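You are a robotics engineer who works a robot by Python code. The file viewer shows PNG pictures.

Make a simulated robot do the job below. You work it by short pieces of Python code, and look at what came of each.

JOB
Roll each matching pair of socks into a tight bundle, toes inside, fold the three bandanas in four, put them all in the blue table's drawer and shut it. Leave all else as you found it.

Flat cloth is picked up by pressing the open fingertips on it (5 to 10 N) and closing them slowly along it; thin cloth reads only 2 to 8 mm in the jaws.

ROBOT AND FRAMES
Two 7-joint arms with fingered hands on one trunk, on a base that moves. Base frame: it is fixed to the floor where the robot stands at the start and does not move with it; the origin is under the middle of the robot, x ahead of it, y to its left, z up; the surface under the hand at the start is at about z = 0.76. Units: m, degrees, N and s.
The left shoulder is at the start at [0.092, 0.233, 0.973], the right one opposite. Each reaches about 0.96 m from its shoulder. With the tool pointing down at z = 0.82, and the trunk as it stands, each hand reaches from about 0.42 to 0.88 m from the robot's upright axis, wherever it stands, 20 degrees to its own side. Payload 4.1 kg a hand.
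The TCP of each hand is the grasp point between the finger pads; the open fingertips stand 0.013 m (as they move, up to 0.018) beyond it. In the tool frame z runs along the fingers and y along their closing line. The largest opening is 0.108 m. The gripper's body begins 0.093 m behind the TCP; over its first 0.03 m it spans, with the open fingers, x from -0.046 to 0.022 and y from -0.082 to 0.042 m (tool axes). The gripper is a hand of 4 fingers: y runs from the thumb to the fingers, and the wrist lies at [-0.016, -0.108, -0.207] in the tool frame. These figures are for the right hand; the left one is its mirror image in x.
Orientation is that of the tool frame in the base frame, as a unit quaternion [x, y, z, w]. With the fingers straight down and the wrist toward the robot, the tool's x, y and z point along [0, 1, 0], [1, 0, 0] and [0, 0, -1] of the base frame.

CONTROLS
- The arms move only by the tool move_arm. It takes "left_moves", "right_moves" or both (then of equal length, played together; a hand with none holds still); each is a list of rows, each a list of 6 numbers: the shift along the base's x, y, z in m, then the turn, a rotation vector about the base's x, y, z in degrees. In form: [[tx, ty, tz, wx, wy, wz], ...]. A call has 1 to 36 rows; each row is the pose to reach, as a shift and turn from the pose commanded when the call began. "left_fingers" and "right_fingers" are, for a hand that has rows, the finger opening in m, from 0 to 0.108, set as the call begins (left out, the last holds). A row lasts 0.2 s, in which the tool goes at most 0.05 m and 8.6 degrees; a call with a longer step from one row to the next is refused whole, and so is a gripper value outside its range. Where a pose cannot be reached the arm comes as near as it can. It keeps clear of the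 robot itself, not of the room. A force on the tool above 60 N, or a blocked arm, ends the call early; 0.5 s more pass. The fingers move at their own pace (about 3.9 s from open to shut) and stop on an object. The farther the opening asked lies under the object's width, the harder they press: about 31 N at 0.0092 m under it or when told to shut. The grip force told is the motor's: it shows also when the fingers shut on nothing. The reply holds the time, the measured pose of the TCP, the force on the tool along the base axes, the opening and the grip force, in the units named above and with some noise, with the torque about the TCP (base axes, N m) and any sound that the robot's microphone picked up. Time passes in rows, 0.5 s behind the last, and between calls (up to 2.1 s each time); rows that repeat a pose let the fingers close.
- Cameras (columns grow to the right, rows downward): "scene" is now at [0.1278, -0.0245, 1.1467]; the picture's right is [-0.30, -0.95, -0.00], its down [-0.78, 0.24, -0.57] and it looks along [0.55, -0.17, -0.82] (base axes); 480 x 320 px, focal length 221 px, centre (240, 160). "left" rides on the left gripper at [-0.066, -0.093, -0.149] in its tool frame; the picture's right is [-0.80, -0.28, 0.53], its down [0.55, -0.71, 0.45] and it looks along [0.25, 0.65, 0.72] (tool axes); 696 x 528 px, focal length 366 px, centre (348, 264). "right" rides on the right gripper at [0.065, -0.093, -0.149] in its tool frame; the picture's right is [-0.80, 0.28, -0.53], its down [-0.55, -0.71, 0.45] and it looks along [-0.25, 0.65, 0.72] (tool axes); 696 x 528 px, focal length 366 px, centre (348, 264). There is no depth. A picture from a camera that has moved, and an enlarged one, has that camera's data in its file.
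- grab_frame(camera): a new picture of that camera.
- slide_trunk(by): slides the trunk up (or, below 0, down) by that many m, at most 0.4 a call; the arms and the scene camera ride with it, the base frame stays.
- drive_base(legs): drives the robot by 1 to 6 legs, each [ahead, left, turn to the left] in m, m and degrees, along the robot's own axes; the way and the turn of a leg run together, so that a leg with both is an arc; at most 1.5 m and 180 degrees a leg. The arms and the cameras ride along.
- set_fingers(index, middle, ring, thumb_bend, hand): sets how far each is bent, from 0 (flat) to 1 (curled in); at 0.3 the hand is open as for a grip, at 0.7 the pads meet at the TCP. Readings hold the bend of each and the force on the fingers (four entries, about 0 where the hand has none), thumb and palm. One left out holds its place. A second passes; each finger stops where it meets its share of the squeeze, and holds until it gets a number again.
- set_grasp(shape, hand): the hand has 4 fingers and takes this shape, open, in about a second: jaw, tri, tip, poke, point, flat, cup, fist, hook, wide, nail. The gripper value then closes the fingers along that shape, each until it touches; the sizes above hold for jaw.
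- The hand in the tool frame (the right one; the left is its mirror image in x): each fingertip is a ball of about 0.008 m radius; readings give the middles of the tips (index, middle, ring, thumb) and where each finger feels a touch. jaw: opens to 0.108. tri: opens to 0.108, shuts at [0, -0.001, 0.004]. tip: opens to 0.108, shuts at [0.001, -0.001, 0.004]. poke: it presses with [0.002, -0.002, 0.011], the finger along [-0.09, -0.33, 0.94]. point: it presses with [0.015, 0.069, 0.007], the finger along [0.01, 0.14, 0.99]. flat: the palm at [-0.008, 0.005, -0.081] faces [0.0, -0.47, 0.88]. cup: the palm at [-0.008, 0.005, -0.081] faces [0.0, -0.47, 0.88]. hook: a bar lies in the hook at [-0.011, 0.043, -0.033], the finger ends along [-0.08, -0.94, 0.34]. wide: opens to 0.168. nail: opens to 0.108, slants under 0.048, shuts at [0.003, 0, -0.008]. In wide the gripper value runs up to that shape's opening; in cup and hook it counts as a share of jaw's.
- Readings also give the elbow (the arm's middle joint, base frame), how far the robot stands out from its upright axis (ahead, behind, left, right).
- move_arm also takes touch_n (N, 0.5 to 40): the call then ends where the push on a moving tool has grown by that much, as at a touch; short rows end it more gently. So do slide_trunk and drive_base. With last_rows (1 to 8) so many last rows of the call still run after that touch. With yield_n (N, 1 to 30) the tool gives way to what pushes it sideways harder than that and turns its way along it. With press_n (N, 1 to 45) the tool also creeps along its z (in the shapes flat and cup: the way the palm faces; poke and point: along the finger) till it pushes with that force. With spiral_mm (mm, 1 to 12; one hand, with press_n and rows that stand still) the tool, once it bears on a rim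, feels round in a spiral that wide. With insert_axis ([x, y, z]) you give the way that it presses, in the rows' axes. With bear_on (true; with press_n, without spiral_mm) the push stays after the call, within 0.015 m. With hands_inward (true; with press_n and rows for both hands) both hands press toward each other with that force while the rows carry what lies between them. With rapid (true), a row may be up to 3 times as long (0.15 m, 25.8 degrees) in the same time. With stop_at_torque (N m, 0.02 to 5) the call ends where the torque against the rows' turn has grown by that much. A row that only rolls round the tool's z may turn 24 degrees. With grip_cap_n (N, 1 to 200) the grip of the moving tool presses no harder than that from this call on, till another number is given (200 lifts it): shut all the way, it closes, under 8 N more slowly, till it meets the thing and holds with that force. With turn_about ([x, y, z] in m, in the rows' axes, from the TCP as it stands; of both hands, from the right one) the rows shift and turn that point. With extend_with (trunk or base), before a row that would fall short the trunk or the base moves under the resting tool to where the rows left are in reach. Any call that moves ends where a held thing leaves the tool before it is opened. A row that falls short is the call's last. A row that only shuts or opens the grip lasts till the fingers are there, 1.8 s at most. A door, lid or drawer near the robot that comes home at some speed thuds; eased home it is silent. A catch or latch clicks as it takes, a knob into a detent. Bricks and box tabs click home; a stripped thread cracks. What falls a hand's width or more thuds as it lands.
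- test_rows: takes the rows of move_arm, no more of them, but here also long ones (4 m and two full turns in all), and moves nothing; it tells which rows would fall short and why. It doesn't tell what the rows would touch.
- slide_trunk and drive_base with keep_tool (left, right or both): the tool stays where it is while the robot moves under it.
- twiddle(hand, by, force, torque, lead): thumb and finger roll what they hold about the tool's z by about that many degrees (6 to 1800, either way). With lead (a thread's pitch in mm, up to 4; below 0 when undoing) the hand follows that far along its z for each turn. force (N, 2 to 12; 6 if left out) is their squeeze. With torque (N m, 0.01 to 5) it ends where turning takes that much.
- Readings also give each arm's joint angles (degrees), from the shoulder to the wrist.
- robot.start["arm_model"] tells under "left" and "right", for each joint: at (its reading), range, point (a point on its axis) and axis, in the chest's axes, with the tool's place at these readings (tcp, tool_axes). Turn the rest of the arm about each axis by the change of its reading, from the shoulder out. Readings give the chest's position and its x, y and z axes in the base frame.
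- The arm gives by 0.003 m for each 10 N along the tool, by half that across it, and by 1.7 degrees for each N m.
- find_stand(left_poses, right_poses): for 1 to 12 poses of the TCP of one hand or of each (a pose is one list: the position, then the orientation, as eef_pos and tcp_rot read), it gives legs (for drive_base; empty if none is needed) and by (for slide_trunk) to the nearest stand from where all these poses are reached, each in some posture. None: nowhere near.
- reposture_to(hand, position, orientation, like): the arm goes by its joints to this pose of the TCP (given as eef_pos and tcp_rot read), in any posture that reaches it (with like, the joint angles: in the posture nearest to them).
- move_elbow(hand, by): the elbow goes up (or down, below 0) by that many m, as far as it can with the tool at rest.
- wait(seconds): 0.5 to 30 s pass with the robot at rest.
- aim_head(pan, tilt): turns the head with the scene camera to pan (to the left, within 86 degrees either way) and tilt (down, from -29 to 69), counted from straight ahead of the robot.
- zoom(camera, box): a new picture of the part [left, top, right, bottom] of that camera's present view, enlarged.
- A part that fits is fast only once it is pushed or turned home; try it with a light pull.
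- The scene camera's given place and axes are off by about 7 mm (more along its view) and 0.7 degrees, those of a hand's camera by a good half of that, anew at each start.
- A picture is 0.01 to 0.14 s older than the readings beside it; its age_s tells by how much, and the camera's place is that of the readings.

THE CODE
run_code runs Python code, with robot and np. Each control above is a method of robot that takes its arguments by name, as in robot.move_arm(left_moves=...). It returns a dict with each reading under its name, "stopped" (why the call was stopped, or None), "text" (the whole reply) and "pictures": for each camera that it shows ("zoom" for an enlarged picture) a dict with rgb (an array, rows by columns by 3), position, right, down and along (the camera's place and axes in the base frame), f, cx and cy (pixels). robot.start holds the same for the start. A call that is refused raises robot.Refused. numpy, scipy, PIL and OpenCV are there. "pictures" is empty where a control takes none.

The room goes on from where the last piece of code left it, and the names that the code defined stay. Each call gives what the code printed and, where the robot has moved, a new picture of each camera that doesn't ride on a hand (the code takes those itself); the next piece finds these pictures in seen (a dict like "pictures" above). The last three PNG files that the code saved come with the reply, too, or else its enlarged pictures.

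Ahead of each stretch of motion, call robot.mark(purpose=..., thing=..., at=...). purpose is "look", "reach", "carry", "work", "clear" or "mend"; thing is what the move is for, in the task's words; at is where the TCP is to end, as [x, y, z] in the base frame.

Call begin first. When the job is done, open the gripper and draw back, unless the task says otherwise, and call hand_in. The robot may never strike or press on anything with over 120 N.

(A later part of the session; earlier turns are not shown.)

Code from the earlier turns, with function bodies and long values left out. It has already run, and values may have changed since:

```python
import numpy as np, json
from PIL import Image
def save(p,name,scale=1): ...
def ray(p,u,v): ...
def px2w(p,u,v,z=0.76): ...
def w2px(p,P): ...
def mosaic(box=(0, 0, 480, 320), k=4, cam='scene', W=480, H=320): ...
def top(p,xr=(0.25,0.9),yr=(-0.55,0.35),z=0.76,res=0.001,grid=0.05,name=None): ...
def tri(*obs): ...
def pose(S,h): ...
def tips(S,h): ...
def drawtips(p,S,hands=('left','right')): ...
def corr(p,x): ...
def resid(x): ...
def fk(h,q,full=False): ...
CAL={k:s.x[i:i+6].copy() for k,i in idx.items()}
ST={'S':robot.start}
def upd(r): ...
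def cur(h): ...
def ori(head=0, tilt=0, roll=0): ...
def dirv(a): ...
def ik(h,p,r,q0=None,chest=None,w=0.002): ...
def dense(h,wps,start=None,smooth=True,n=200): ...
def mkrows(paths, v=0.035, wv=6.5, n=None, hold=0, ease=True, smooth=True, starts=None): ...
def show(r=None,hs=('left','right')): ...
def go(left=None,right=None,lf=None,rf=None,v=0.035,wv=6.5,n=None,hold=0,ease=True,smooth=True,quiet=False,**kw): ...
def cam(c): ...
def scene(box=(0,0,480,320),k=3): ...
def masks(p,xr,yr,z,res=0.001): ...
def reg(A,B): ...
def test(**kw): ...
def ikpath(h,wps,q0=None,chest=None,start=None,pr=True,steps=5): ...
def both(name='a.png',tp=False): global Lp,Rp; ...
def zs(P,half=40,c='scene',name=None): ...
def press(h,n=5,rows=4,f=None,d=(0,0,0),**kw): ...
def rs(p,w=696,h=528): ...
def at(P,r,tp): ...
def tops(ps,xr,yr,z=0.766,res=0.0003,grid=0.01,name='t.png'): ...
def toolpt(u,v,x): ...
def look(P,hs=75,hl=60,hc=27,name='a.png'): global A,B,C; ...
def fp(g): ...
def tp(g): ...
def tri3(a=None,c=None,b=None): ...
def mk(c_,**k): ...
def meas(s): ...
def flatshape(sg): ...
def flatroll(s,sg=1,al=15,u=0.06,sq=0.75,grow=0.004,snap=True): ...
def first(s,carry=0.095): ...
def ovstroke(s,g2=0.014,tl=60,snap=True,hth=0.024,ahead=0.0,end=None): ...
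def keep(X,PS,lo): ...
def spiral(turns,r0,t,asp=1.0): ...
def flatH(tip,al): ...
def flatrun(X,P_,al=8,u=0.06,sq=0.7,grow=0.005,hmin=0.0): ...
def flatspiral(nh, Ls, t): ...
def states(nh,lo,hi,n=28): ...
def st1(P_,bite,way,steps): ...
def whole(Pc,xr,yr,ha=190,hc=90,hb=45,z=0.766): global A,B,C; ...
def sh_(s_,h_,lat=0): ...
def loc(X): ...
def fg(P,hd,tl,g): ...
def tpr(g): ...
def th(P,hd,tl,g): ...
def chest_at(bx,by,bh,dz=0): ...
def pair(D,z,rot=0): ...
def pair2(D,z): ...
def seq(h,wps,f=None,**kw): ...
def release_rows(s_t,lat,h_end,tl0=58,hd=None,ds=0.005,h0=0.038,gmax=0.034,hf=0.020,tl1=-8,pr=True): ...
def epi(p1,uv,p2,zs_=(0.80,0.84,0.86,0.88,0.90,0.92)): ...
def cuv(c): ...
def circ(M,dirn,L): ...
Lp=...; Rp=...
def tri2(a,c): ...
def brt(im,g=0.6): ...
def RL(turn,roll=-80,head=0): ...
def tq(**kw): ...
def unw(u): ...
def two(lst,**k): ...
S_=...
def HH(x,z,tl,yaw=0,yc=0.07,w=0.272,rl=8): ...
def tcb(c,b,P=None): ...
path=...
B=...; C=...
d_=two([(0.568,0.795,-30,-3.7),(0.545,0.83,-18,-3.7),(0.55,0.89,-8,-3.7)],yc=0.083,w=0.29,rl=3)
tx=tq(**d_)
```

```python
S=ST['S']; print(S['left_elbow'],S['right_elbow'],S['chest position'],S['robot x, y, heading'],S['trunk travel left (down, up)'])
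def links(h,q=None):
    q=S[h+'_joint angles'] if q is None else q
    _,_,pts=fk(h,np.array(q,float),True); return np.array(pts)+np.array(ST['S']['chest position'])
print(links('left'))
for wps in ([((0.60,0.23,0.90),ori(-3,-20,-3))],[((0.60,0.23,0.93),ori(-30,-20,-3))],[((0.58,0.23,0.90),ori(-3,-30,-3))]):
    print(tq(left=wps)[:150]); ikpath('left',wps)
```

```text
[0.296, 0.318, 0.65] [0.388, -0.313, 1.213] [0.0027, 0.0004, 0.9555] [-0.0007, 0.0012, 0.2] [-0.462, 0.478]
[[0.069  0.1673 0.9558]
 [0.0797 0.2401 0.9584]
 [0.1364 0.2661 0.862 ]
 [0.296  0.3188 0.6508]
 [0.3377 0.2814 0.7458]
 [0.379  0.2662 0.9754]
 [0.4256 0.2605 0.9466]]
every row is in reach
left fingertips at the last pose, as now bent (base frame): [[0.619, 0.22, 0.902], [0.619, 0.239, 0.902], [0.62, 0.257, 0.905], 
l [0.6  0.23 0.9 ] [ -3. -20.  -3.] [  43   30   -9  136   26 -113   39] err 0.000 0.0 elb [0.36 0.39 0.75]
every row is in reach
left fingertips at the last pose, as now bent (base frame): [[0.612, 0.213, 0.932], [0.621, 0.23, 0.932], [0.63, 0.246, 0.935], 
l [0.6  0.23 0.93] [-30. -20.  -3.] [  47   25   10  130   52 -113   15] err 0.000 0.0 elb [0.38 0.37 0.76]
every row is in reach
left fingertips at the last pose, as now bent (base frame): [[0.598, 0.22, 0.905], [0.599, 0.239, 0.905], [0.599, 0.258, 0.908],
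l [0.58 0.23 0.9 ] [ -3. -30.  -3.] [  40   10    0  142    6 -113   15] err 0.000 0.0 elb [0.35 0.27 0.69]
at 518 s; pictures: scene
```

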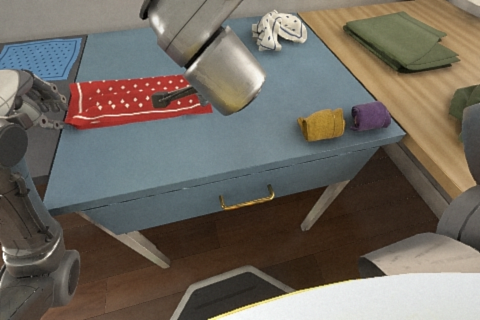

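```python
for uv in [(145,525),(0,548),(125,633)]: print(px2w(S_,uv[0]/3,uv[1]/3,0.76))
# elbow swing family at fixed tool pose
p,r=cur('left'); q0=np.array(S['left_joint angles'],float)
for tgt in ([29,30,-20,143,8,-100,42],[29,45,-33,143,4,-90,60],[32,67,-51,141,-5,-70,83],[60,80,-60,141,20,-60,80],[90,85,-80,135,40,-50,80]):
    q,e,ea=ik('left',p,r,tgt); L=links('left',q); print(np.round(q),round(e,4),round(ea,1),L[3],L[4],L[5])
```

```text
[0.4575 0.2695 0.76  ]
[0.4648 0.3549 0.76  ]
[0.3789 0.2678 0.76  ]
[  31.    6.   -2.  142.    4. -113.   12.] 0.0039 0.2 [0.3006 0.2557 0.6444] [0.345  0.236  0.7434] [0.3861 0.2645 0.9718]
[  31.    6.   -2.  142.    4. -113.   12.] 0.0039 0.2 [0.3006 0.2559 0.6445] [0.345  0.2361 0.7434] [0.3861 0.2645 0.9718]
[  31.    6.   -2.  142.    4. -113.   12.] 0.0039 0.2 [0.3007 0.2561 0.6445] [0.345  0.2362 0.7434] [0.3862 0.2645 0.9718]
[  31.    6.   -2.  142.    4. -113.   12.] 0.0039 0.1 [0.3007 0.2562 0.6445] [0.345  0.2363 0.7435] [0.3862 0.2645 0.9718]
[ 121.   79. -145.  142.    2.  -52.  128.] 0.0071 0.6 [0.2692 0.5227 1.1596] [0.3203 0.4619 1.083 ] [0.3907 0.2682 0.9727]
at 518 s; pictures: none, as the robot has not moved
```

```python
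robot.mark(purpose='mend',thing='left forearm at the table edge',at=list(cur('left')[0]))
r=upd(robot.drive_base(legs=[[-0.08,0,0]],keep_tool='both')); show(r)
S=ST['S']; print(S['left_elbow'],S['chest position'],S['robot x, y, heading']); print(links('left'))
```

```text
STOPPED: stopped in leg 1: the robot was blocked (no touch is felt); the commanded pose is now the measured one
l p [0.5556 0.2273 0.8194] ori [ -3.6 -21.   -3.3] F [-0.3, 0.3, 1.5] gap 0.0213 grip 0.0 ff [0.0, 0.1, 0.0, 0.0, 0.0, 0.0] q [29, 15, -6, 144, 10, -112, 23]
r p [ 0.5386 -0.0619  0.8219] ori [ -3.5 -20.8   3. ] F [-0.7, 1.0, 0.6] gap 0.0241 grip 0.1 ff [0.0, 0.1, 0.0, 0.1, 0.0, 0.0] q [124, 44, -108, 131, -130, 76, -51]
  | the left forearm leant on something, up to 48 N | hardest press of base, trunk or arm so far: 46 N | stops so far: 2 | stopped in leg 1: the robot was blocked (no touch is felt); the commanded pose is now the measured one
[0.295, 0.316, 0.65] [0.0024, 0.0003, 0.9554] [-0.0007, 0.0013, 0.3]
[[0.0687 0.1672 0.9557]
 [0.0794 0.24   0.9583]
 [0.1361 0.2654 0.8617]
 [0.2957 0.317  0.6503]
 [0.3376 0.2806 0.7455]
 [0.3791 0.2677 0.9753]
 [0.4256 0.2621 0.9466]]
at 520 s; hardest press of base, trunk or arm so far: 46 N; pictures: scene
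```

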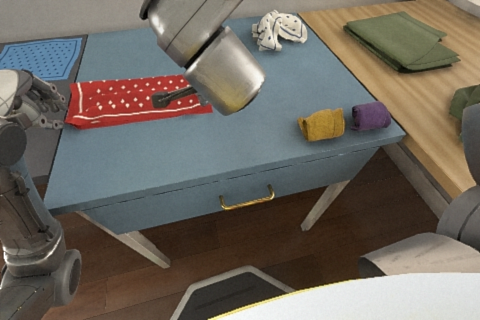

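```python
q=corr(robot.zoom(camera='scene',box=[0,110,180,320])['pictures']['zoom'],CAL['scene']); save(q,'s.png',2)
print(ST['S']['text'][-900:])
```

```text
0.21, -0.03, -0.32]
right_finger_gap: 0.0241
right_grip_force: 0.1
right_shape: jaw
right_bend: [0.62, 0.62, 0.62, 0.61]
right_finger forces: [0.0, 0.1, 0.0, 0.1, 0.0, 0.0]
right_fingertips: [[0.0078, 0.0186, 0.0043], [-0.0097, 0.019, 0.0037], [-0.0268, 0.0186, 0.0001], [-0.0011, -0.0197, 0.0027]]
right_joint angles: [124.0, 44.1, -108.4, 131.0, -129.5, 76.0, -51.2]
right_elbow: [0.388, -0.312, 1.213]
the left forearm leant on something, up to 48 N
trunk travel left (down, up): [-0.462, 0.478]
robot x, y, heading: [-0.0007, 0.0013, 0.3]
stands out: [0.6, 0.29, 0.38, 0.39]
chest position: [0.0024, 0.0003, 0.9554]
chest axes: [[1.0, 0.001, -0.0026], [-0.001, 1.0, -0.0002], [0.0026, 0.0002, 1.0]]
head pan, tilt: [-17.4, 54.9]
hardest press of base, trunk or arm so far: 46 N
stops so far: 2
stopped in leg 1: the robot was blocked (no touch is felt); the commanded pose is now the measured one
at 520 s; hardest press of base, trunk or arm so far: 46 N; pictures: s.png
```

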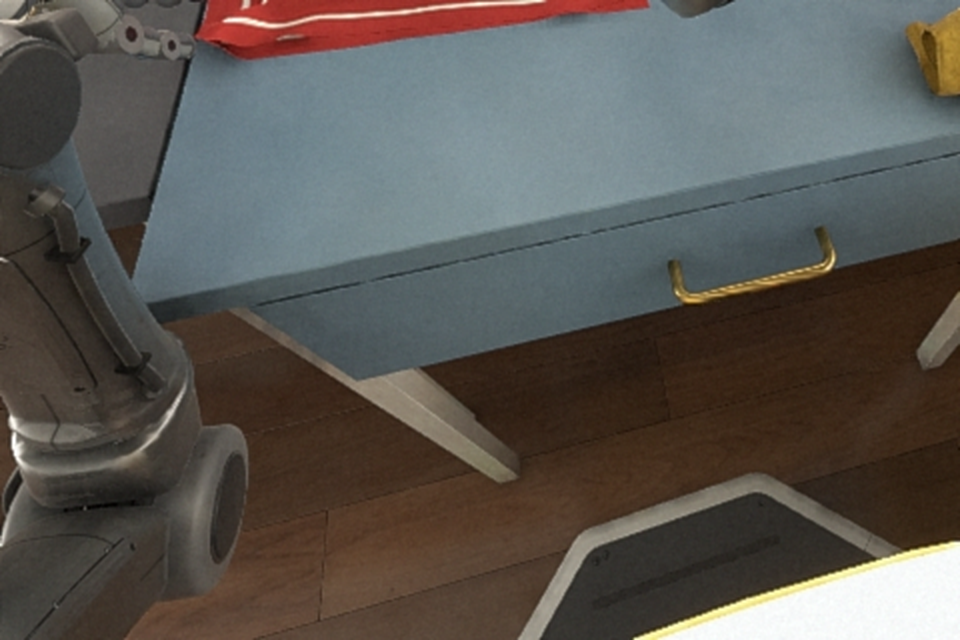

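```python
robot.mark(purpose='mend',thing='left forearm at the table edge',at=list(cur('left')[0]+[-0.09,0,0]))
r=upd(robot.drive_base(legs=[[-0.09,0,0]])); show(r)
S=ST['S']; print(S['left_elbow'],S['chest position'],S['robot x, y, heading']); print(links('left'))
```

```text
l p [0.4657 0.2275 0.82  ] ori [ -3.6 -21.1  -3.4] F [1.0, 0.8, -1.4] gap 0.0213 grip 0.1 ff [0.0, 0.0, 0.0, 0.0, 0.0, 0.0] q [29, 15, -6, 144, 10, -112, 23]
r p [ 0.4485 -0.062   0.8226] ori [ -3.5 -20.9   3. ] F [-1.2, 2.7, 0.5] gap 0.0241 grip 0.2 ff [0.0, 0.0, 0.0, 0.0, 0.0, 0.0] q [124, 44, -108, 131, -130, 76, -51]
  | the left forearm leant on something, up to 7 N | hardest press of base, trunk or arm so far: 46 N | stops so far: 2
[0.206, 0.316, 0.65] [-0.087, 0.0004, 0.9554] [-0.0917, -0.0009, 0.1]
[[-0.0207  0.1673  0.9557]
 [-0.01    0.2401  0.9583]
 [ 0.0467  0.2655  0.8617]
 [ 0.2063  0.3171  0.6503]
 [ 0.248   0.2807  0.7456]
 [ 0.2891  0.2678  0.9754]
 [ 0.3357  0.2622  0.9467]]
at 522 s; hardest press of base, trunk or arm so far: 46 N; pictures: scene
```

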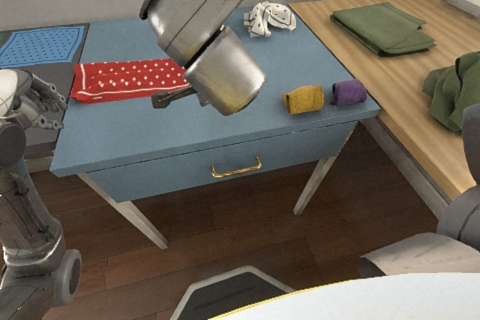

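```python
def boxd(p,lo,hi): return np.linalg.norm(np.maximum(0,np.maximum(np.array(lo)-p,p-np.array(hi))))
BOX=[((0.355,-0.5,0.60),(1.02,0.27,0.76)),((0.455,0.27,0.70),(1.1,1.5,0.76)),((-0.2,-1.5,0.68),(1.0,-0.49,0.76))]
def clear(h,q):
    L=links(h,q); m=9
    for a,b in zip(L[2:-1],L[3:]):
        for u in np.linspace(0,1,6):
            m=min(m,min(boxd(a+(b-a)*u,*bx) for bx in BOX))
    return m
def jpath(h,q0,q1,n=8):
    c=np.array(ST['S']['chest position'])
    for u in np.linspace(0,1,n+1):
        q=np.array(q0)+(np.array(q1)-np.array(q0))*u; P,Rt=fk(h,q); L=links(h,q)
        print(round(u,2),'tcp',np.round(P+c,3),'toolz',np.round(Rt[:,2],2),'elb',np.round(L[3],2),'clr %.3f'%clear(h,q))
for P,hd in [((0.69,0.083,0.775),-90),((0.59,0.083,0.775),-90),((0.66,0.12,0.90),-90)]:
    q,e,ea=ik('left',P,ori(hd),[110,55,-90,95,90,-60,0]); print('L',P,hd,np.round(q),round(e,3),round(ea,1),np.round(links('left',q)[3],2))
for P,hd in [((0.69,0.083,0.775),90),((0.59,0.083,0.775),90),((0.59,0.083,0.775),70),((0.59,0.083,0.775),-90)]:
    for seed in (ST['S']['right_joint angles'],[110,55,-90,95,90,-60,0]):
        q,e,ea=ik('right',P,ori(hd),seed); print('R',P,hd,np.round(q),round(e,3),round(ea,1),np.round(links('right',q)[3],2))
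for hd in (60,70,80,90):
    print(hd,tq(right=[((0.55,0.02,0.86),ori(hd/2,-8,0)),((0.59,0.083,0.80),ori(hd)),((0.59,0.083,0.772),ori(hd))])[:170])
```

```text
L (0.69, 0.083, 0.775) -90 [ 86.  31. -63.  47. 115. -77. -59.] 0.0 0.0 [0.38 0.3  0.98]
L (0.59, 0.083, 0.775) -90 [ 84.  49. -72.  87. 117. -61. -41.] 0.0 0.0 [0.34 0.41 1.  ]
L (0.66, 0.12, 0.9) -90 [ 93.  41. -63.  57. 121. -83. -52.] 0.0 0.0 [0.36 0.35 1.05]
R (0.69, 0.083, 0.775) 90 [ 102.    1. -143.    7. -162.  -75.  -73.] 0.011 1.6 [ 0.36 -0.09  0.99]
R (0.69, 0.083, 0.775) 90 [ 92.   5. -42.  21.  92. -79. -60.] 0.004 0.6 [ 0.37 -0.12  0.98]
R (0.59, 0.083, 0.775) 90 [ 121.   15. -135.   60. -162.  -47.  -79.] 0.0 0.0 [ 0.34 -0.14  1.15]
R (0.59, 0.083, 0.775) 90 [ 89.  30. -73.  78. 111. -57. -30.] 0.0 0.0 [ 0.38 -0.28  1.  ]
R (0.59, 0.083, 0.775) 70 [ 126.   17. -137.   72. -162.  -29.  -62.] 0.0 0.0 [ 0.32 -0.14  1.18]
R (0.59, 0.083, 0.775) 70 [ 94.  35. -84.  89.  97. -44.   3.] 0.0 0.0 [ 0.37 -0.3   1.03]
R (0.59, 0.083, 0.775) -90 [ 103.   -6.  -84.   13. -105.  113.  -58.] 0.0 0.0 [ 0.33 -0.04  1.  ]
R (0.59, 0.083, 0.775) -90 [ 110.   -2. -107.   45.  110. -105.  150.] 0.0 0.0 [ 0.33 -0.05  1.04]
60 every row is in reach
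right fingertips at the last pose, as now bent (base frame): [[0.593, 0.104, 0.767], [0.609, 0.095, 0.767], [0.623, 0.086, 0.771], [0.581, 0.065, 0.
70 every row is in reach
right fingertips at the last pose, as now bent (base frame): [[0.589, 0.104, 0.767], [0.606, 0.098, 0.767], [0.622, 0.092, 0.771], [0.585, 0.064, 0.
80 every row is in reach
right fingertips at the last pose, as now bent (base frame): [[0.586, 0.103, 0.767], [0.604, 0.1, 0.767], [0.62, 0.097, 0.771], [0.588, 0.063, 0.768
90 every row is in reach
right fingertips at the last pose, as now bent (base frame): [[0.582, 0.102, 0.767], [0.6, 0.102, 0.767], [0.617, 0.102, 0.771], [0.591, 0.063, 0.76
at 522 s; hardest press of base, trunk or arm so far: 46 N; pictures: scene
```

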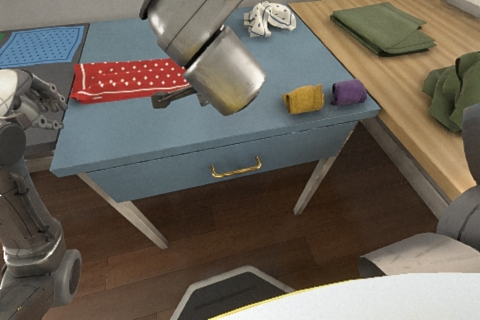

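```python
q0=ST['S']['left_joint angles']
for P,hd,seed in [((0.62,0.14,0.90),-80,[110,60,-90,95,110,-60,-20]),((0.56,0.2,0.90),-60,[110,70,-90,110,110,-60,0])]:
    q,e,ea=ik('left',P,ori(hd),seed); print(P,np.round(q),e,ea); jpath('left',q0,q)
```

```text
(0.62, 0.14, 0.9) [ 98.  55. -78.  79. 128. -66. -39.] 4.167044759634949e-06 0.0010687719796819422
0.0 tcp [0.463 0.228 0.824] toolz [ 0.36 -0.08 -0.93] elb [0.21 0.32 0.65] clr 0.104
0.12 tcp [0.5   0.145 0.833] toolz [ 0.34 -0.02 -0.94] elb [0.25 0.33 0.69] clr 0.066
0.25 tcp [0.517 0.082 0.825] toolz [ 0.31  0.06 -0.95] elb [0.29 0.35 0.74] clr 0.057
0.38 tcp [0.526 0.046 0.809] toolz [ 0.26  0.14 -0.95] elb [0.32 0.36 0.8 ] clr 0.085
0.5 tcp [0.534 0.038 0.795] toolz [ 0.2   0.2  -0.96] elb [0.34 0.37 0.86] clr 0.134
0.62 tcp [0.546 0.05  0.792] toolz [ 0.12  0.24 -0.96] elb [0.35 0.38 0.92] clr 0.187
0.75 tcp [0.564 0.074 0.808] toolz [ 0.03  0.22 -0.97] elb [0.35 0.39 0.98] clr 0.224
0.88 tcp [0.589 0.105 0.844] toolz [-0.01  0.14 -0.99] elb [0.34 0.41 1.04] clr 0.256
1.0 tcp [0.62  0.14  0.902] toolz [ 0.  0. -1.] elb [0.32 0.42 1.09] clr 0.305
(0.56, 0.2, 0.9) [101.  72. -86. 104. 117. -51. -11.] 1.4580351551193618e-06 0.0005074208662031579
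0.0 tcp [0.463 0.228 0.824] toolz [ 0.36 -0.08 -0.93] elb [0.21 0.32 0.65] clr 0.104
0.12 tcp [0.494 0.145 0.855] toolz [ 0.4  -0.04 -0.91] elb [0.25 0.35 0.7 ] clr 0.074
0.25 tcp [0.503 0.081 0.86 ] toolz [ 0.41  0.01 -0.91] elb [0.29 0.37 0.76] clr 0.080
0.38 tcp [0.504 0.048 0.847] toolz [ 0.38  0.08 -0.92] elb [0.32 0.4  0.82] clr 0.122
0.5 tcp [0.507 0.046 0.831] toolz [ 0.31  0.15 -0.94] elb [0.33 0.42 0.89] clr 0.176
0.62 tcp [0.515 0.069 0.824] toolz [ 0.22  0.21 -0.95] elb [0.33 0.44 0.96] clr 0.231
0.75 tcp [0.527 0.107 0.832] toolz [ 0.11  0.21 -0.97] elb [0.31 0.46 1.02] clr 0.247
0.88 tcp [0.542 0.151 0.859] toolz [ 0.03  0.14 -0.99] elb [0.28 0.48 1.07] clr 0.271
1.0 tcp [0.56  0.2   0.902] toolz [ 0.  0. -1.] elb [0.24 0.5  1.12] clr 0.305
at 522 s; hardest press of base, trunk or arm so far: 46 N; pictures: none, as the robot has not moved
```

```python
robot.mark(purpose='clear',thing='red bandana',at=list(cur('left')[0]+[0,0,0.12]))
r=upd(robot.slide_trunk(by=0.12)); show(r)
S=ST['S']; print(S['left_elbow'],S['chest position'])
q=zs([0.64,0.08,0.76],45); save(q,'s.png',3); both('b.png')
tops([q,Lp,Rp],(0.52,0.78),(-0.13,0.29),z=0.764,res=0.0007,grid=0.02,name='t.png')
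```

```text
l p [0.4666 0.2275 0.9389] ori [ -3.6 -21.   -3.5] F [0.5, -1.2, 1.1] gap 0.0213 grip 0.1 ff [0.0, 0.1, 0.0, 0.1, 0.0, 0.0] q [29, 15, -6, 144, 10, -112, 23]
r p [ 0.4496 -0.0616  0.9409] ori [ -3.5 -20.7   3. ] F [-1.6, 1.6, -1.2] gap 0.0241 grip 0.1 ff [0.0, 0.0, 0.0, 0.0, 0.0, 0.0] q [124, 44, -108, 131, -130, 76, -51]
  | hardest press of base, trunk or arm so far: 46 N | stops so far: 2
[0.205, 0.316, 0.769] [-0.0856, 0.0005, 1.0756]
at 524 s; hardest press of base, trunk or arm so far: 46 N; pictures: scene, s.png, b.png, t.png
```

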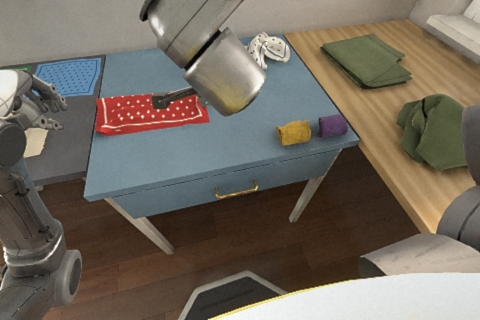

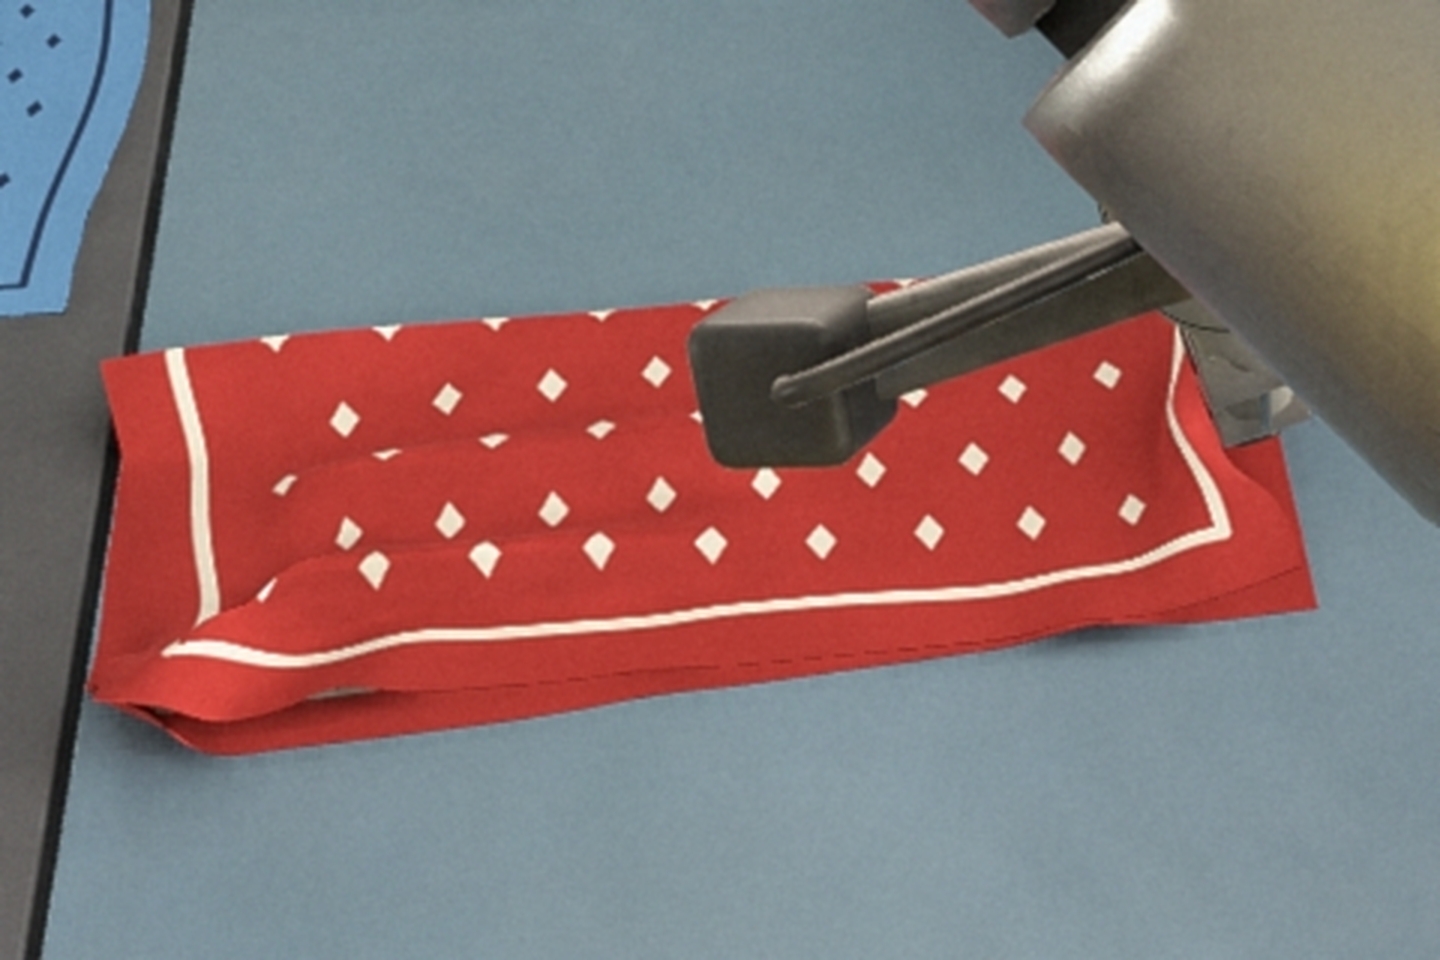

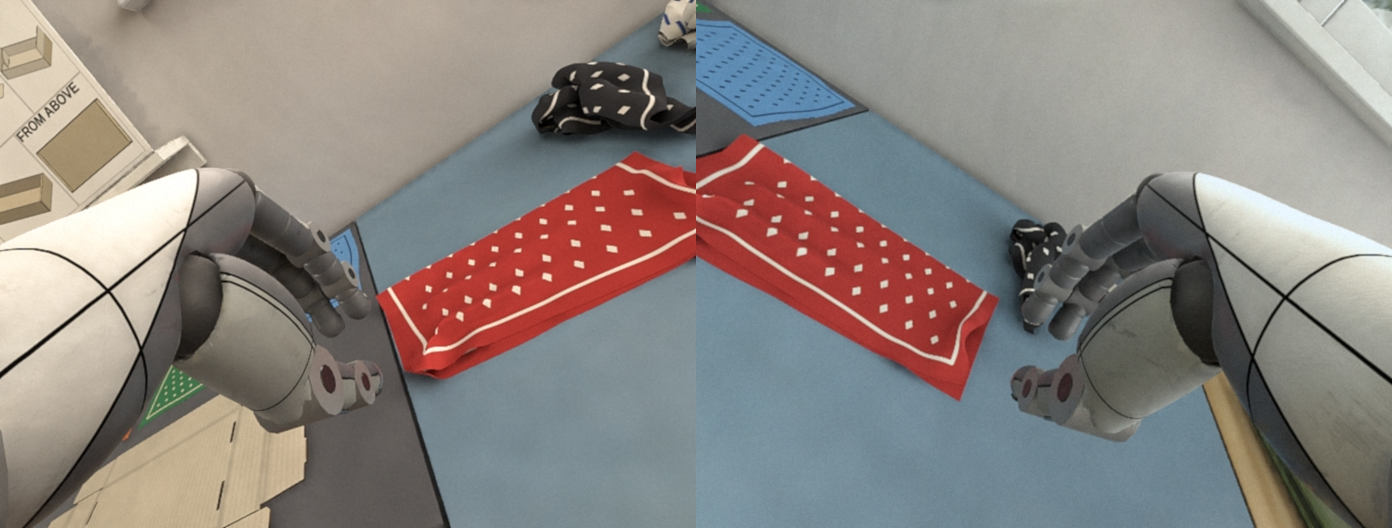

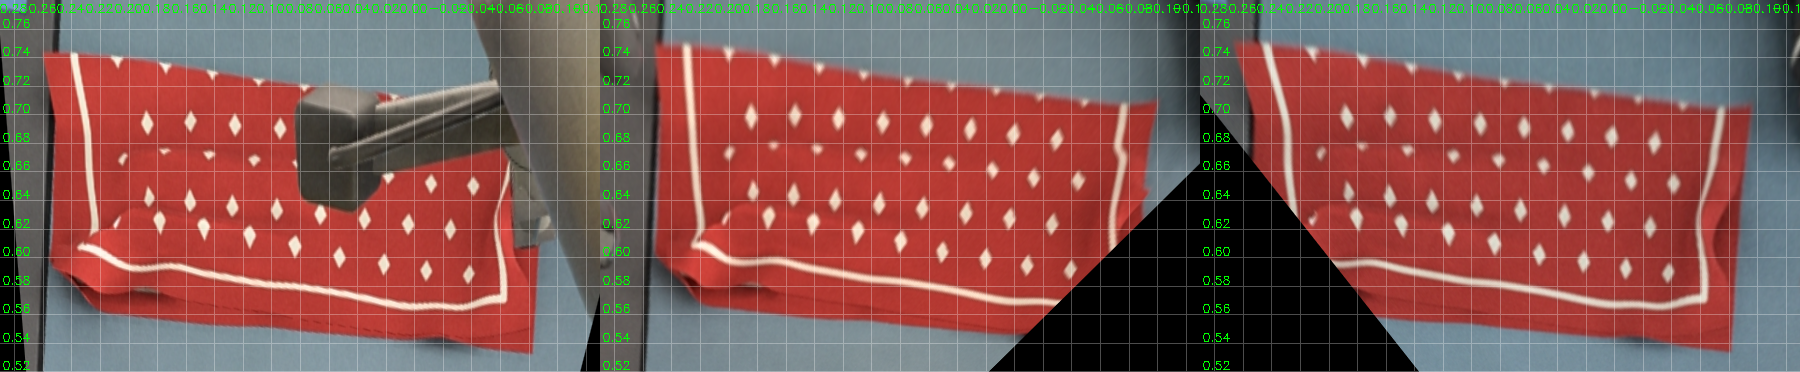

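```python
for g in (0.08,0.07,0.06,0.05,0.04,0.03,0.02,0.01,0.0): print(g,np.round(fp(g),4).tolist())
PLf=np.array([0.69,0.0805,0.0]); PRn=np.array([0.583,0.087,0.0])
Z=lambda p,z: np.array([p[0],p[1],z])
wl=[((0.56,0.21,0.92),ori(-35,-12,0)),((0.66,0.12,0.86),ori(-80,-3,0)),(Z(PLf,0.80),ori(-93.5,-1,0))]
wr=[((0.50,-0.04,0.92),ori(25,-12,0)),((0.56,0.04,0.86),ori(70,-3,0)),(Z(PRn,0.80),ori(86.5,-1,0))]
print(tq(left=wl,right=wr))
ikpath('left',wl); ikpath('right',wr)
```

```text
0.08 [0.0, 0.048, 0.004]
0.07 [0.0, 0.043, 0.004]
0.06 [0.0, 0.038, 0.004]
0.05 [0.0, 0.033, 0.004]
0.04 [0.0, 0.028, 0.004]
0.03 [0.0, 0.023, 0.004]
0.02 [0.0, 0.018, 0.004]
0.01 [0.0, 0.013, 0.004]
0.0 [0.0, 0.008, 0.004]
every row is in reach
left fingertips at the last pose, as now bent (base frame): [[0.68, 0.062, 0.796], [0.699, 0.062, 0.797], [0.717, 0.06, 0.801], [0.692, 0.099, 0.797]]
right fingertips at the last pose, as now bent (base frame): [[0.575, 0.106, 0.797], [0.593, 0.105, 0.797], [0.61, 0.104, 0.801], [0.582, 0.067, 0.798]]
l [0.56 0.21 0.92] [-35. -12.   0.] [  38   20    2  119   42 -103    0] err 0.000 0.0 elb [0.26 0.34 0.82]
l [0.66 0.12 0.86] [-80.  -3.  -0.] [ 59  18  -8  71  64 -99 -45] err 0.000 0.0 elb [0.34 0.29 0.93]
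l [0.69   0.0805 0.8   ] [-94.  -1.   0.] [ 71  13 -15  38  67 -92 -70] err 0.000 0.0 elb [0.37 0.23 0.99]
r [ 0.5  -0.04  0.92] [ 25. -12.   0.] [ 124   49 -118  116 -129   36  -83] err 0.000 0.0 elb [ 0.29 -0.34  1.33]
r [0.56 0.04 0.86] [70. -3.  0.] [ 125   21 -141   81 -142  -25  -86] err 0.000 0.0 elb [ 0.32 -0.17  1.31]
r [0.583 0.087 0.8  ] [86. -1.  0.] [ 115   11 -140   61 -152  -39  -87] err 0.000 0.0 elb [ 0.35 -0.13  1.22]
at 524 s; hardest press of base, trunk or arm so far: 46 N; pictures: scene
```

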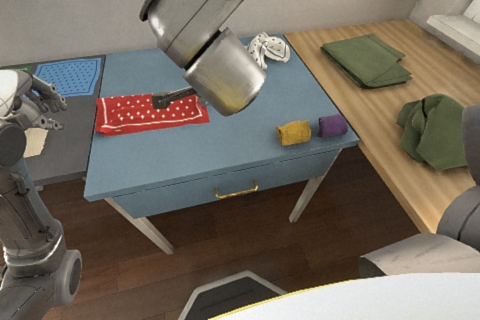

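```python
robot.mark(purpose='reach',thing='red bandana (middle line)',at=list(Z(PRn,0.80)))
go(left=wl,right=wr,lf=0.06,rf=0.06,v=0.03,wv=6.5)
S=ST['S']; print(S['left_elbow'],S['right_elbow']); print(tips(S,'left'),tips(S,'right'))
q=zs([0.64,0.08,0.78],55); save(q,'s.png',3); both('b.png')
```

```text
l p [0.6904 0.0804 0.7997] ori [-93.4  -1.1  -0.1] F [-0.7, 1.1, 1.8] gap 0.0568 grip 0.0 ff [0.1, 0.0, 0.0, 0.0, 0.0, 0.1] q [70, 16, -21, 43, 73, -91, -67]
r p [0.5824 0.0875 0.8013] ori [86.6 -1.3  0.2] F [-0.7, 1.2, -1.1] gap 0.0578 grip 0.1 ff [0.0, 0.0, 0.0, 0.0, 0.1, 0.0] q [116, 10, -142, 62, -147, -40, -90]
  | left joints allow a turn about the tool's z of: [0.0, -80.0] | right joints allow a turn about the tool's z of: [30.0, -40.0] | hardest press of base, trunk or arm so far: 46 N | stops so far: 2
[0.37, 0.247, 0.984] [0.348, -0.121, 1.225]
[[0.6794 0.0431 0.795 ]
 [0.6977 0.0421 0.796 ]
 [0.7168 0.0407 0.8009]
 [0.6961 0.1169 0.7958]] [[0.5754 0.1263 0.7978]
 [0.595  0.1252 0.7985]
 [0.613  0.1242 0.8019]
 [0.5832 0.0491 0.7971]]
at 529 s; hardest press of base, trunk or arm so far: 46 N; pictures: scene, s.png, b.png
```

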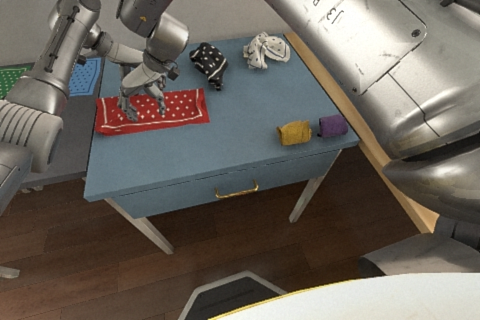

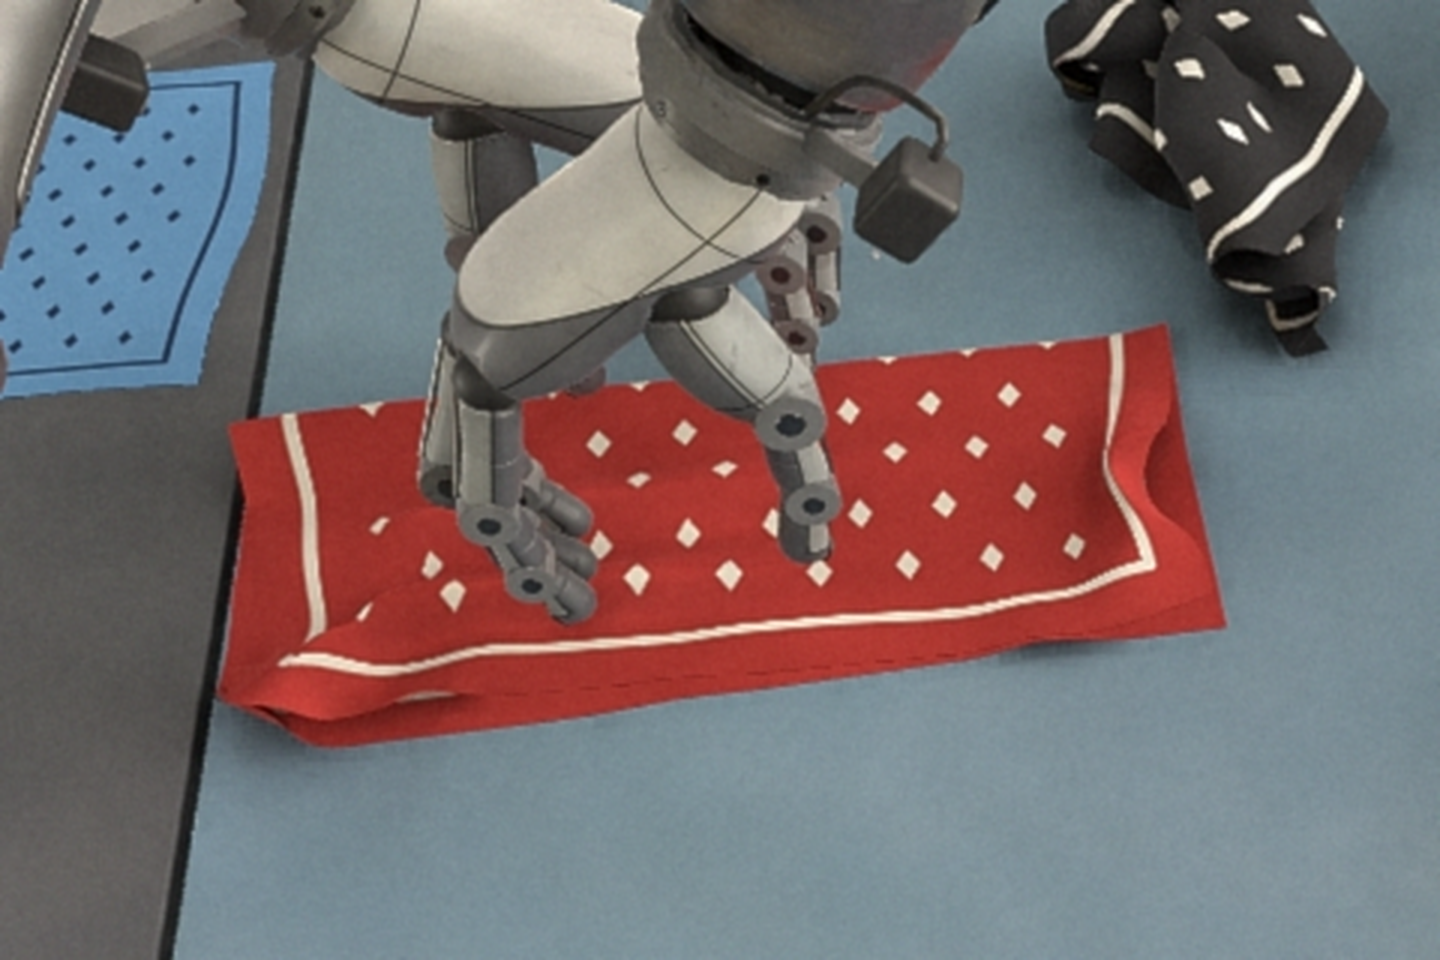

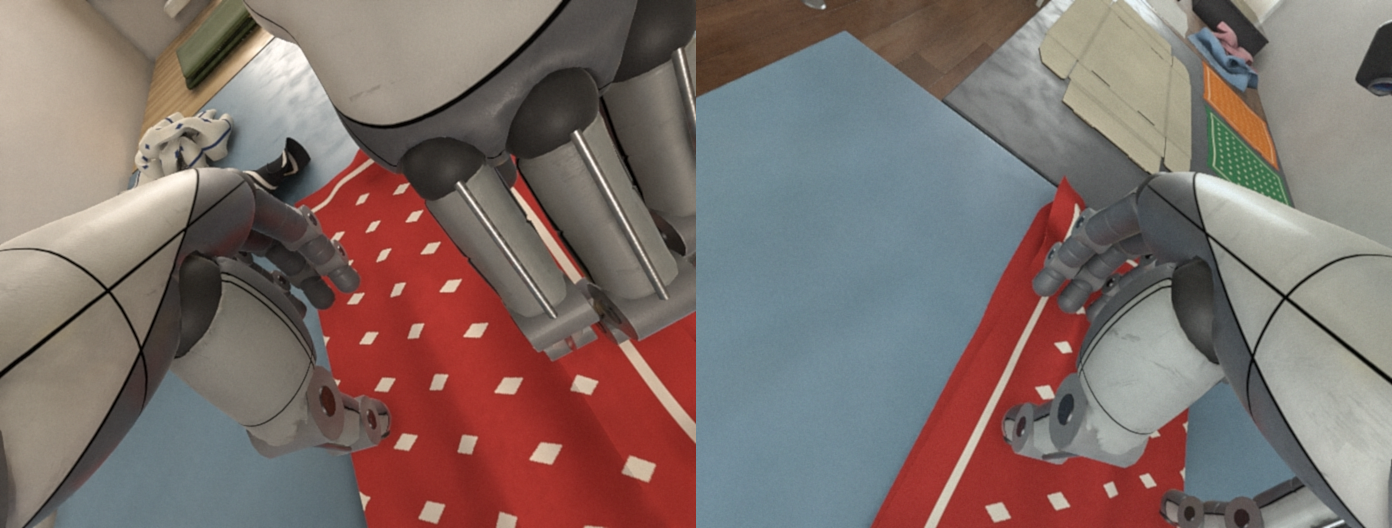

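```python
robot.mark(purpose='reach',thing='red bandana (middle line)',at=list(Z(PRn,0.773)))
go(left=[(Z(PLf,0.7755),ori(-93.5,-1,0))],right=[(Z(PRn,0.7755),ori(86.5,-1,0))],v=0.01)
press('left',8,rows=3); press('right',8,rows=3); show()
```

```text
l p [0.6901 0.0809 0.7758] ori [-93.4  -1.1   0. ] F [0.2, 0.4, 2.0] gap 0.0568 grip 0.1 ff [0.1, 0.0, 0.1, 0.0, 0.0, 0.0] q [69, 15, -21, 41, 73, -89, -69]
r p [0.5836 0.0862 0.7751] ori [86.4 -1.  -0.2] F [-2.4, 2.3, 1.7] gap 0.0578 grip 0.0 ff [0.0, 0.0, 0.0, 0.0, 0.0, 0.0] q [114, 9, -142, 60, -147, -38, -91]
  | left joints allow a turn about the tool's z of: [0.0, -80.0] | right joints allow a turn about the tool's z of: [40.0, -40.0] | hardest press of base, trunk or arm so far: 46 N | stops so far: 2
l p [0.6901 0.0807 0.7729] ori [-93.3  -1.   -0.1] F [-1.5, -0.1, 5.1] gap 0.0595 grip 0.0 ff [0.1, 0.1, 0.0, 0.1, 0.0, 0.0] q [69, 15, -21, 40, 73, -89, -70]
  | left joints allow a turn about the tool's z of: [0.0, -80.0] | hardest press of base, trunk or arm so far: 46 N | stops so far: 2
r p [0.5833 0.0867 0.7744] ori [86.5 -0.8 -0.3] F [-1.3, 2.1, 7.5] gap 0.0584 grip 0.0 ff [0.0, 0.1, 0.0, 0.0, 0.0, 0.0] q [114, 8, -142, 60, -148, -38, -91]
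  | right joints allow a turn about the tool's z of: [40.0, -40.0] | hardest press of base, trunk or arm so far: 46 N | stops so far: 2
l p [0.6899 0.0805 0.7733] ori [-93.4  -1.    0. ] F [-1.1, -0.5, 5.6] gap 0.0601 grip 0.1 ff [0.0, 0.1, 0.0, 0.0, 0.0, 0.1] q [69, 15, -21, 40, 73, -89, -70]
r p [0.5833 0.0867 0.7744] ori [86.5 -0.8 -0.3] F [-1.3, 2.1, 7.5] gap 0.0584 grip 0.0 ff [0.0, 0.1, 0.0, 0.0, 0.0, 0.0] q [114, 8, -142, 60, -148, -38, -91]
at 532 s; hardest press of base, trunk or arm so far: 46 N; pictures: scene
```

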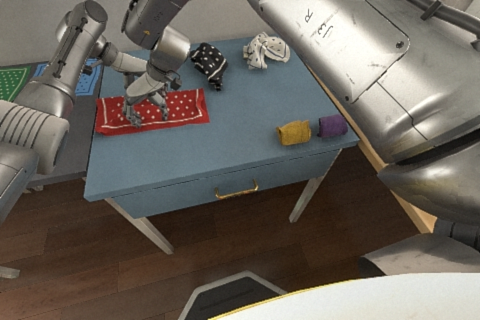

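```python
robot.mark(purpose='work',thing='red bandana (second fold)',at=list(cur('right')[0]))
n=12
r=upd(robot.move_arm(left_moves=[[0,0,-0.001,0,0,0]]*n,right_moves=[[0,0,-0.0003,0,0,0]]*n,left_fingers=0.0,right_fingers=0.0,grip_cap_n=15)); show(r)
S=ST['S']; print(S['left_fingertips'],S['right_fingertips'])
q=zs([0.64,0.08,0.78],45); save(q,'s.png',3); both('b.png')
```

```text
l p [0.6895 0.0813 0.7741] ori [-93.4  -0.8   0.1] F [-0.6, 2.3, 8.9] gap 0.0 grip 15.0 ff [0.0, 0.0, 0.0, 0.0, 0.0, 0.0] q [69, 15, -22, 40, 73, -89, -70]
r p [0.5841 0.0862 0.7751] ori [86.5 -0.8 -0.4] F [-0.8, 0.6, 9.5] gap 0.0 grip 15.3 ff [0.0, 0.0, 0.0, 0.0, 0.1, 0.0] q [114, 8, -143, 60, -148, -38, -91]
  | left joints allow a turn about the tool's z of: [0.0, -80.0] | right joints allow a turn about the tool's z of: [40.0, -40.0] | hardest press of base, trunk or arm so far: 46 N | stops so far: 2
[[-0.0069, 0.0005, 0.0037], [0.0097, 0.0018, 0.0048], [0.0276, 0.0004, 0.0009], [-0.0001, -0.0141, 0.0043]] [[0.0089, 0.0013, 0.0033], [-0.0097, 0.0028, 0.0039], [-0.0268, 0.0011, 0.0004], [-0.0002, -0.015, 0.0035]]
at 535 s; hardest press of base, trunk or arm so far: 46 N; pictures: scene, s.png, b.png
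```

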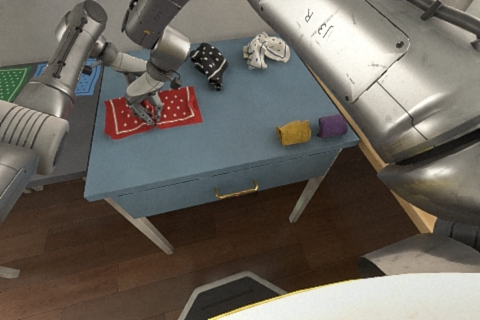

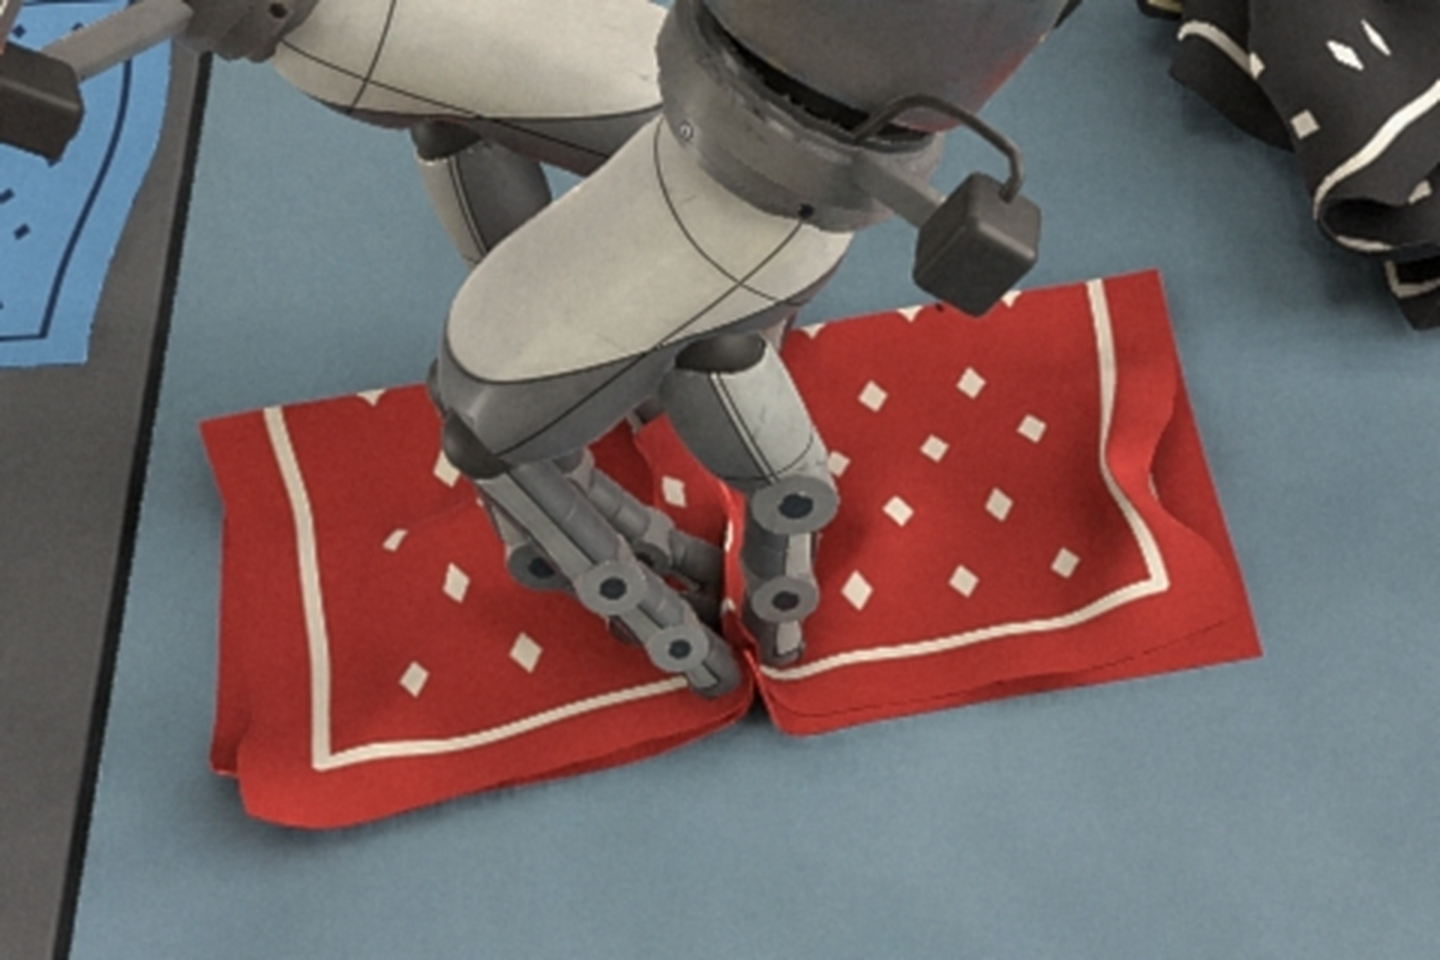

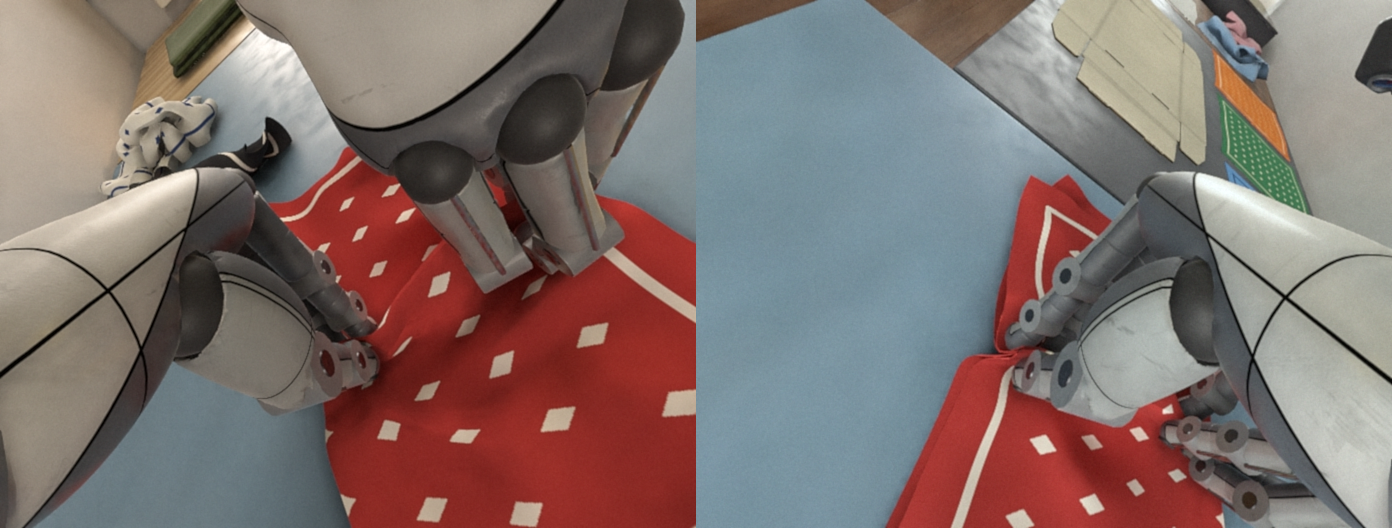

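```python
def IL(c,z,tl=0,yaw=-3.5,w=0.107):
    # in-line pair: left far, right near; tl>0 leans both hands to the left (+y)
    c=np.array([c[0],c[1],z]); n=dirv(yaw)
    return (c+n*w/2,ori(yaw-90,-1-tl,0)),(c-n*w/2,ori(yaw+90,-1+tl,0))
def il(lst,**k):
    a=[IL(*e,**k) for e in lst]; return dict(left=[e[0] for e in a],right=[e[1] for e in a])
d_=il([((0.637,0.084),0.81),((0.62,0.084),0.88),((0.56,0.086),0.925),((0.478,0.09),0.925)])
tx=tq(**d_); print(tx[:300])
if 'every row' in tx:
    robot.mark(purpose='work',thing='red bandana (second fold)',at=list(d_['right'][-1][0]))
    go(**d_,v=0.02,wv=5,hold=2)
    S=ST['S']; print(S['left_elbow'],S['right_elbow'],S['left_fingertips'][3],S['right_fingertips'][3])
    q=zs([0.48,0.09,0.85],60); save(q,'s.png',3); both('b.png')
```

```text
every row is in reach
left fingertips at the last pose, as now bent (base frame): [[0.525, 0.084, 0.918], [0.541, 0.083, 0.918], [0.559, 0.084, 0.921], [0.532, 0.098, 0.917]]
right fingertips at the last pose, as now bent (base frame): [[0.415, 0.094, 0.917], [0.433, 0.096, 0.916], [0.45, 0.092, 0.9
l p [0.5318 0.086  0.921 ] ori [-93.4  -1.1  -0.1] F [-1.1, 0.3, 0.0] gap 0.0 grip 15.0 ff [0.0, 0.0, 0.0, 0.0, 0.1, 0.1] q [57, 33, -22, 102, 88, -98, -27]
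r p [0.4237 0.0941 0.9213] ori [86.6 -1.   0.5] F [0.9, 2.4, -0.9] gap 0.0 grip 14.6 ff [0.1, 0.0, 0.1, 0.0, 0.0, 0.0] q [140, 21, -135, 99, -141, -26, -90]
  | left joints allow a turn about the tool's z of: [120.0, -80.0] | right joints allow a turn about the tool's z of: [40.0, -60.0] | hardest press of base, trunk or arm so far: 46 N | stops so far: 2
[0.326, 0.376, 0.94] [0.255, -0.149, 1.383] [-0.0001, -0.0122, 0.0042] [0.0005, -0.0112, 0.0041]
at 541 s; hardest press of base, trunk or arm so far: 46 N; pictures: scene, s.png, b.png
```

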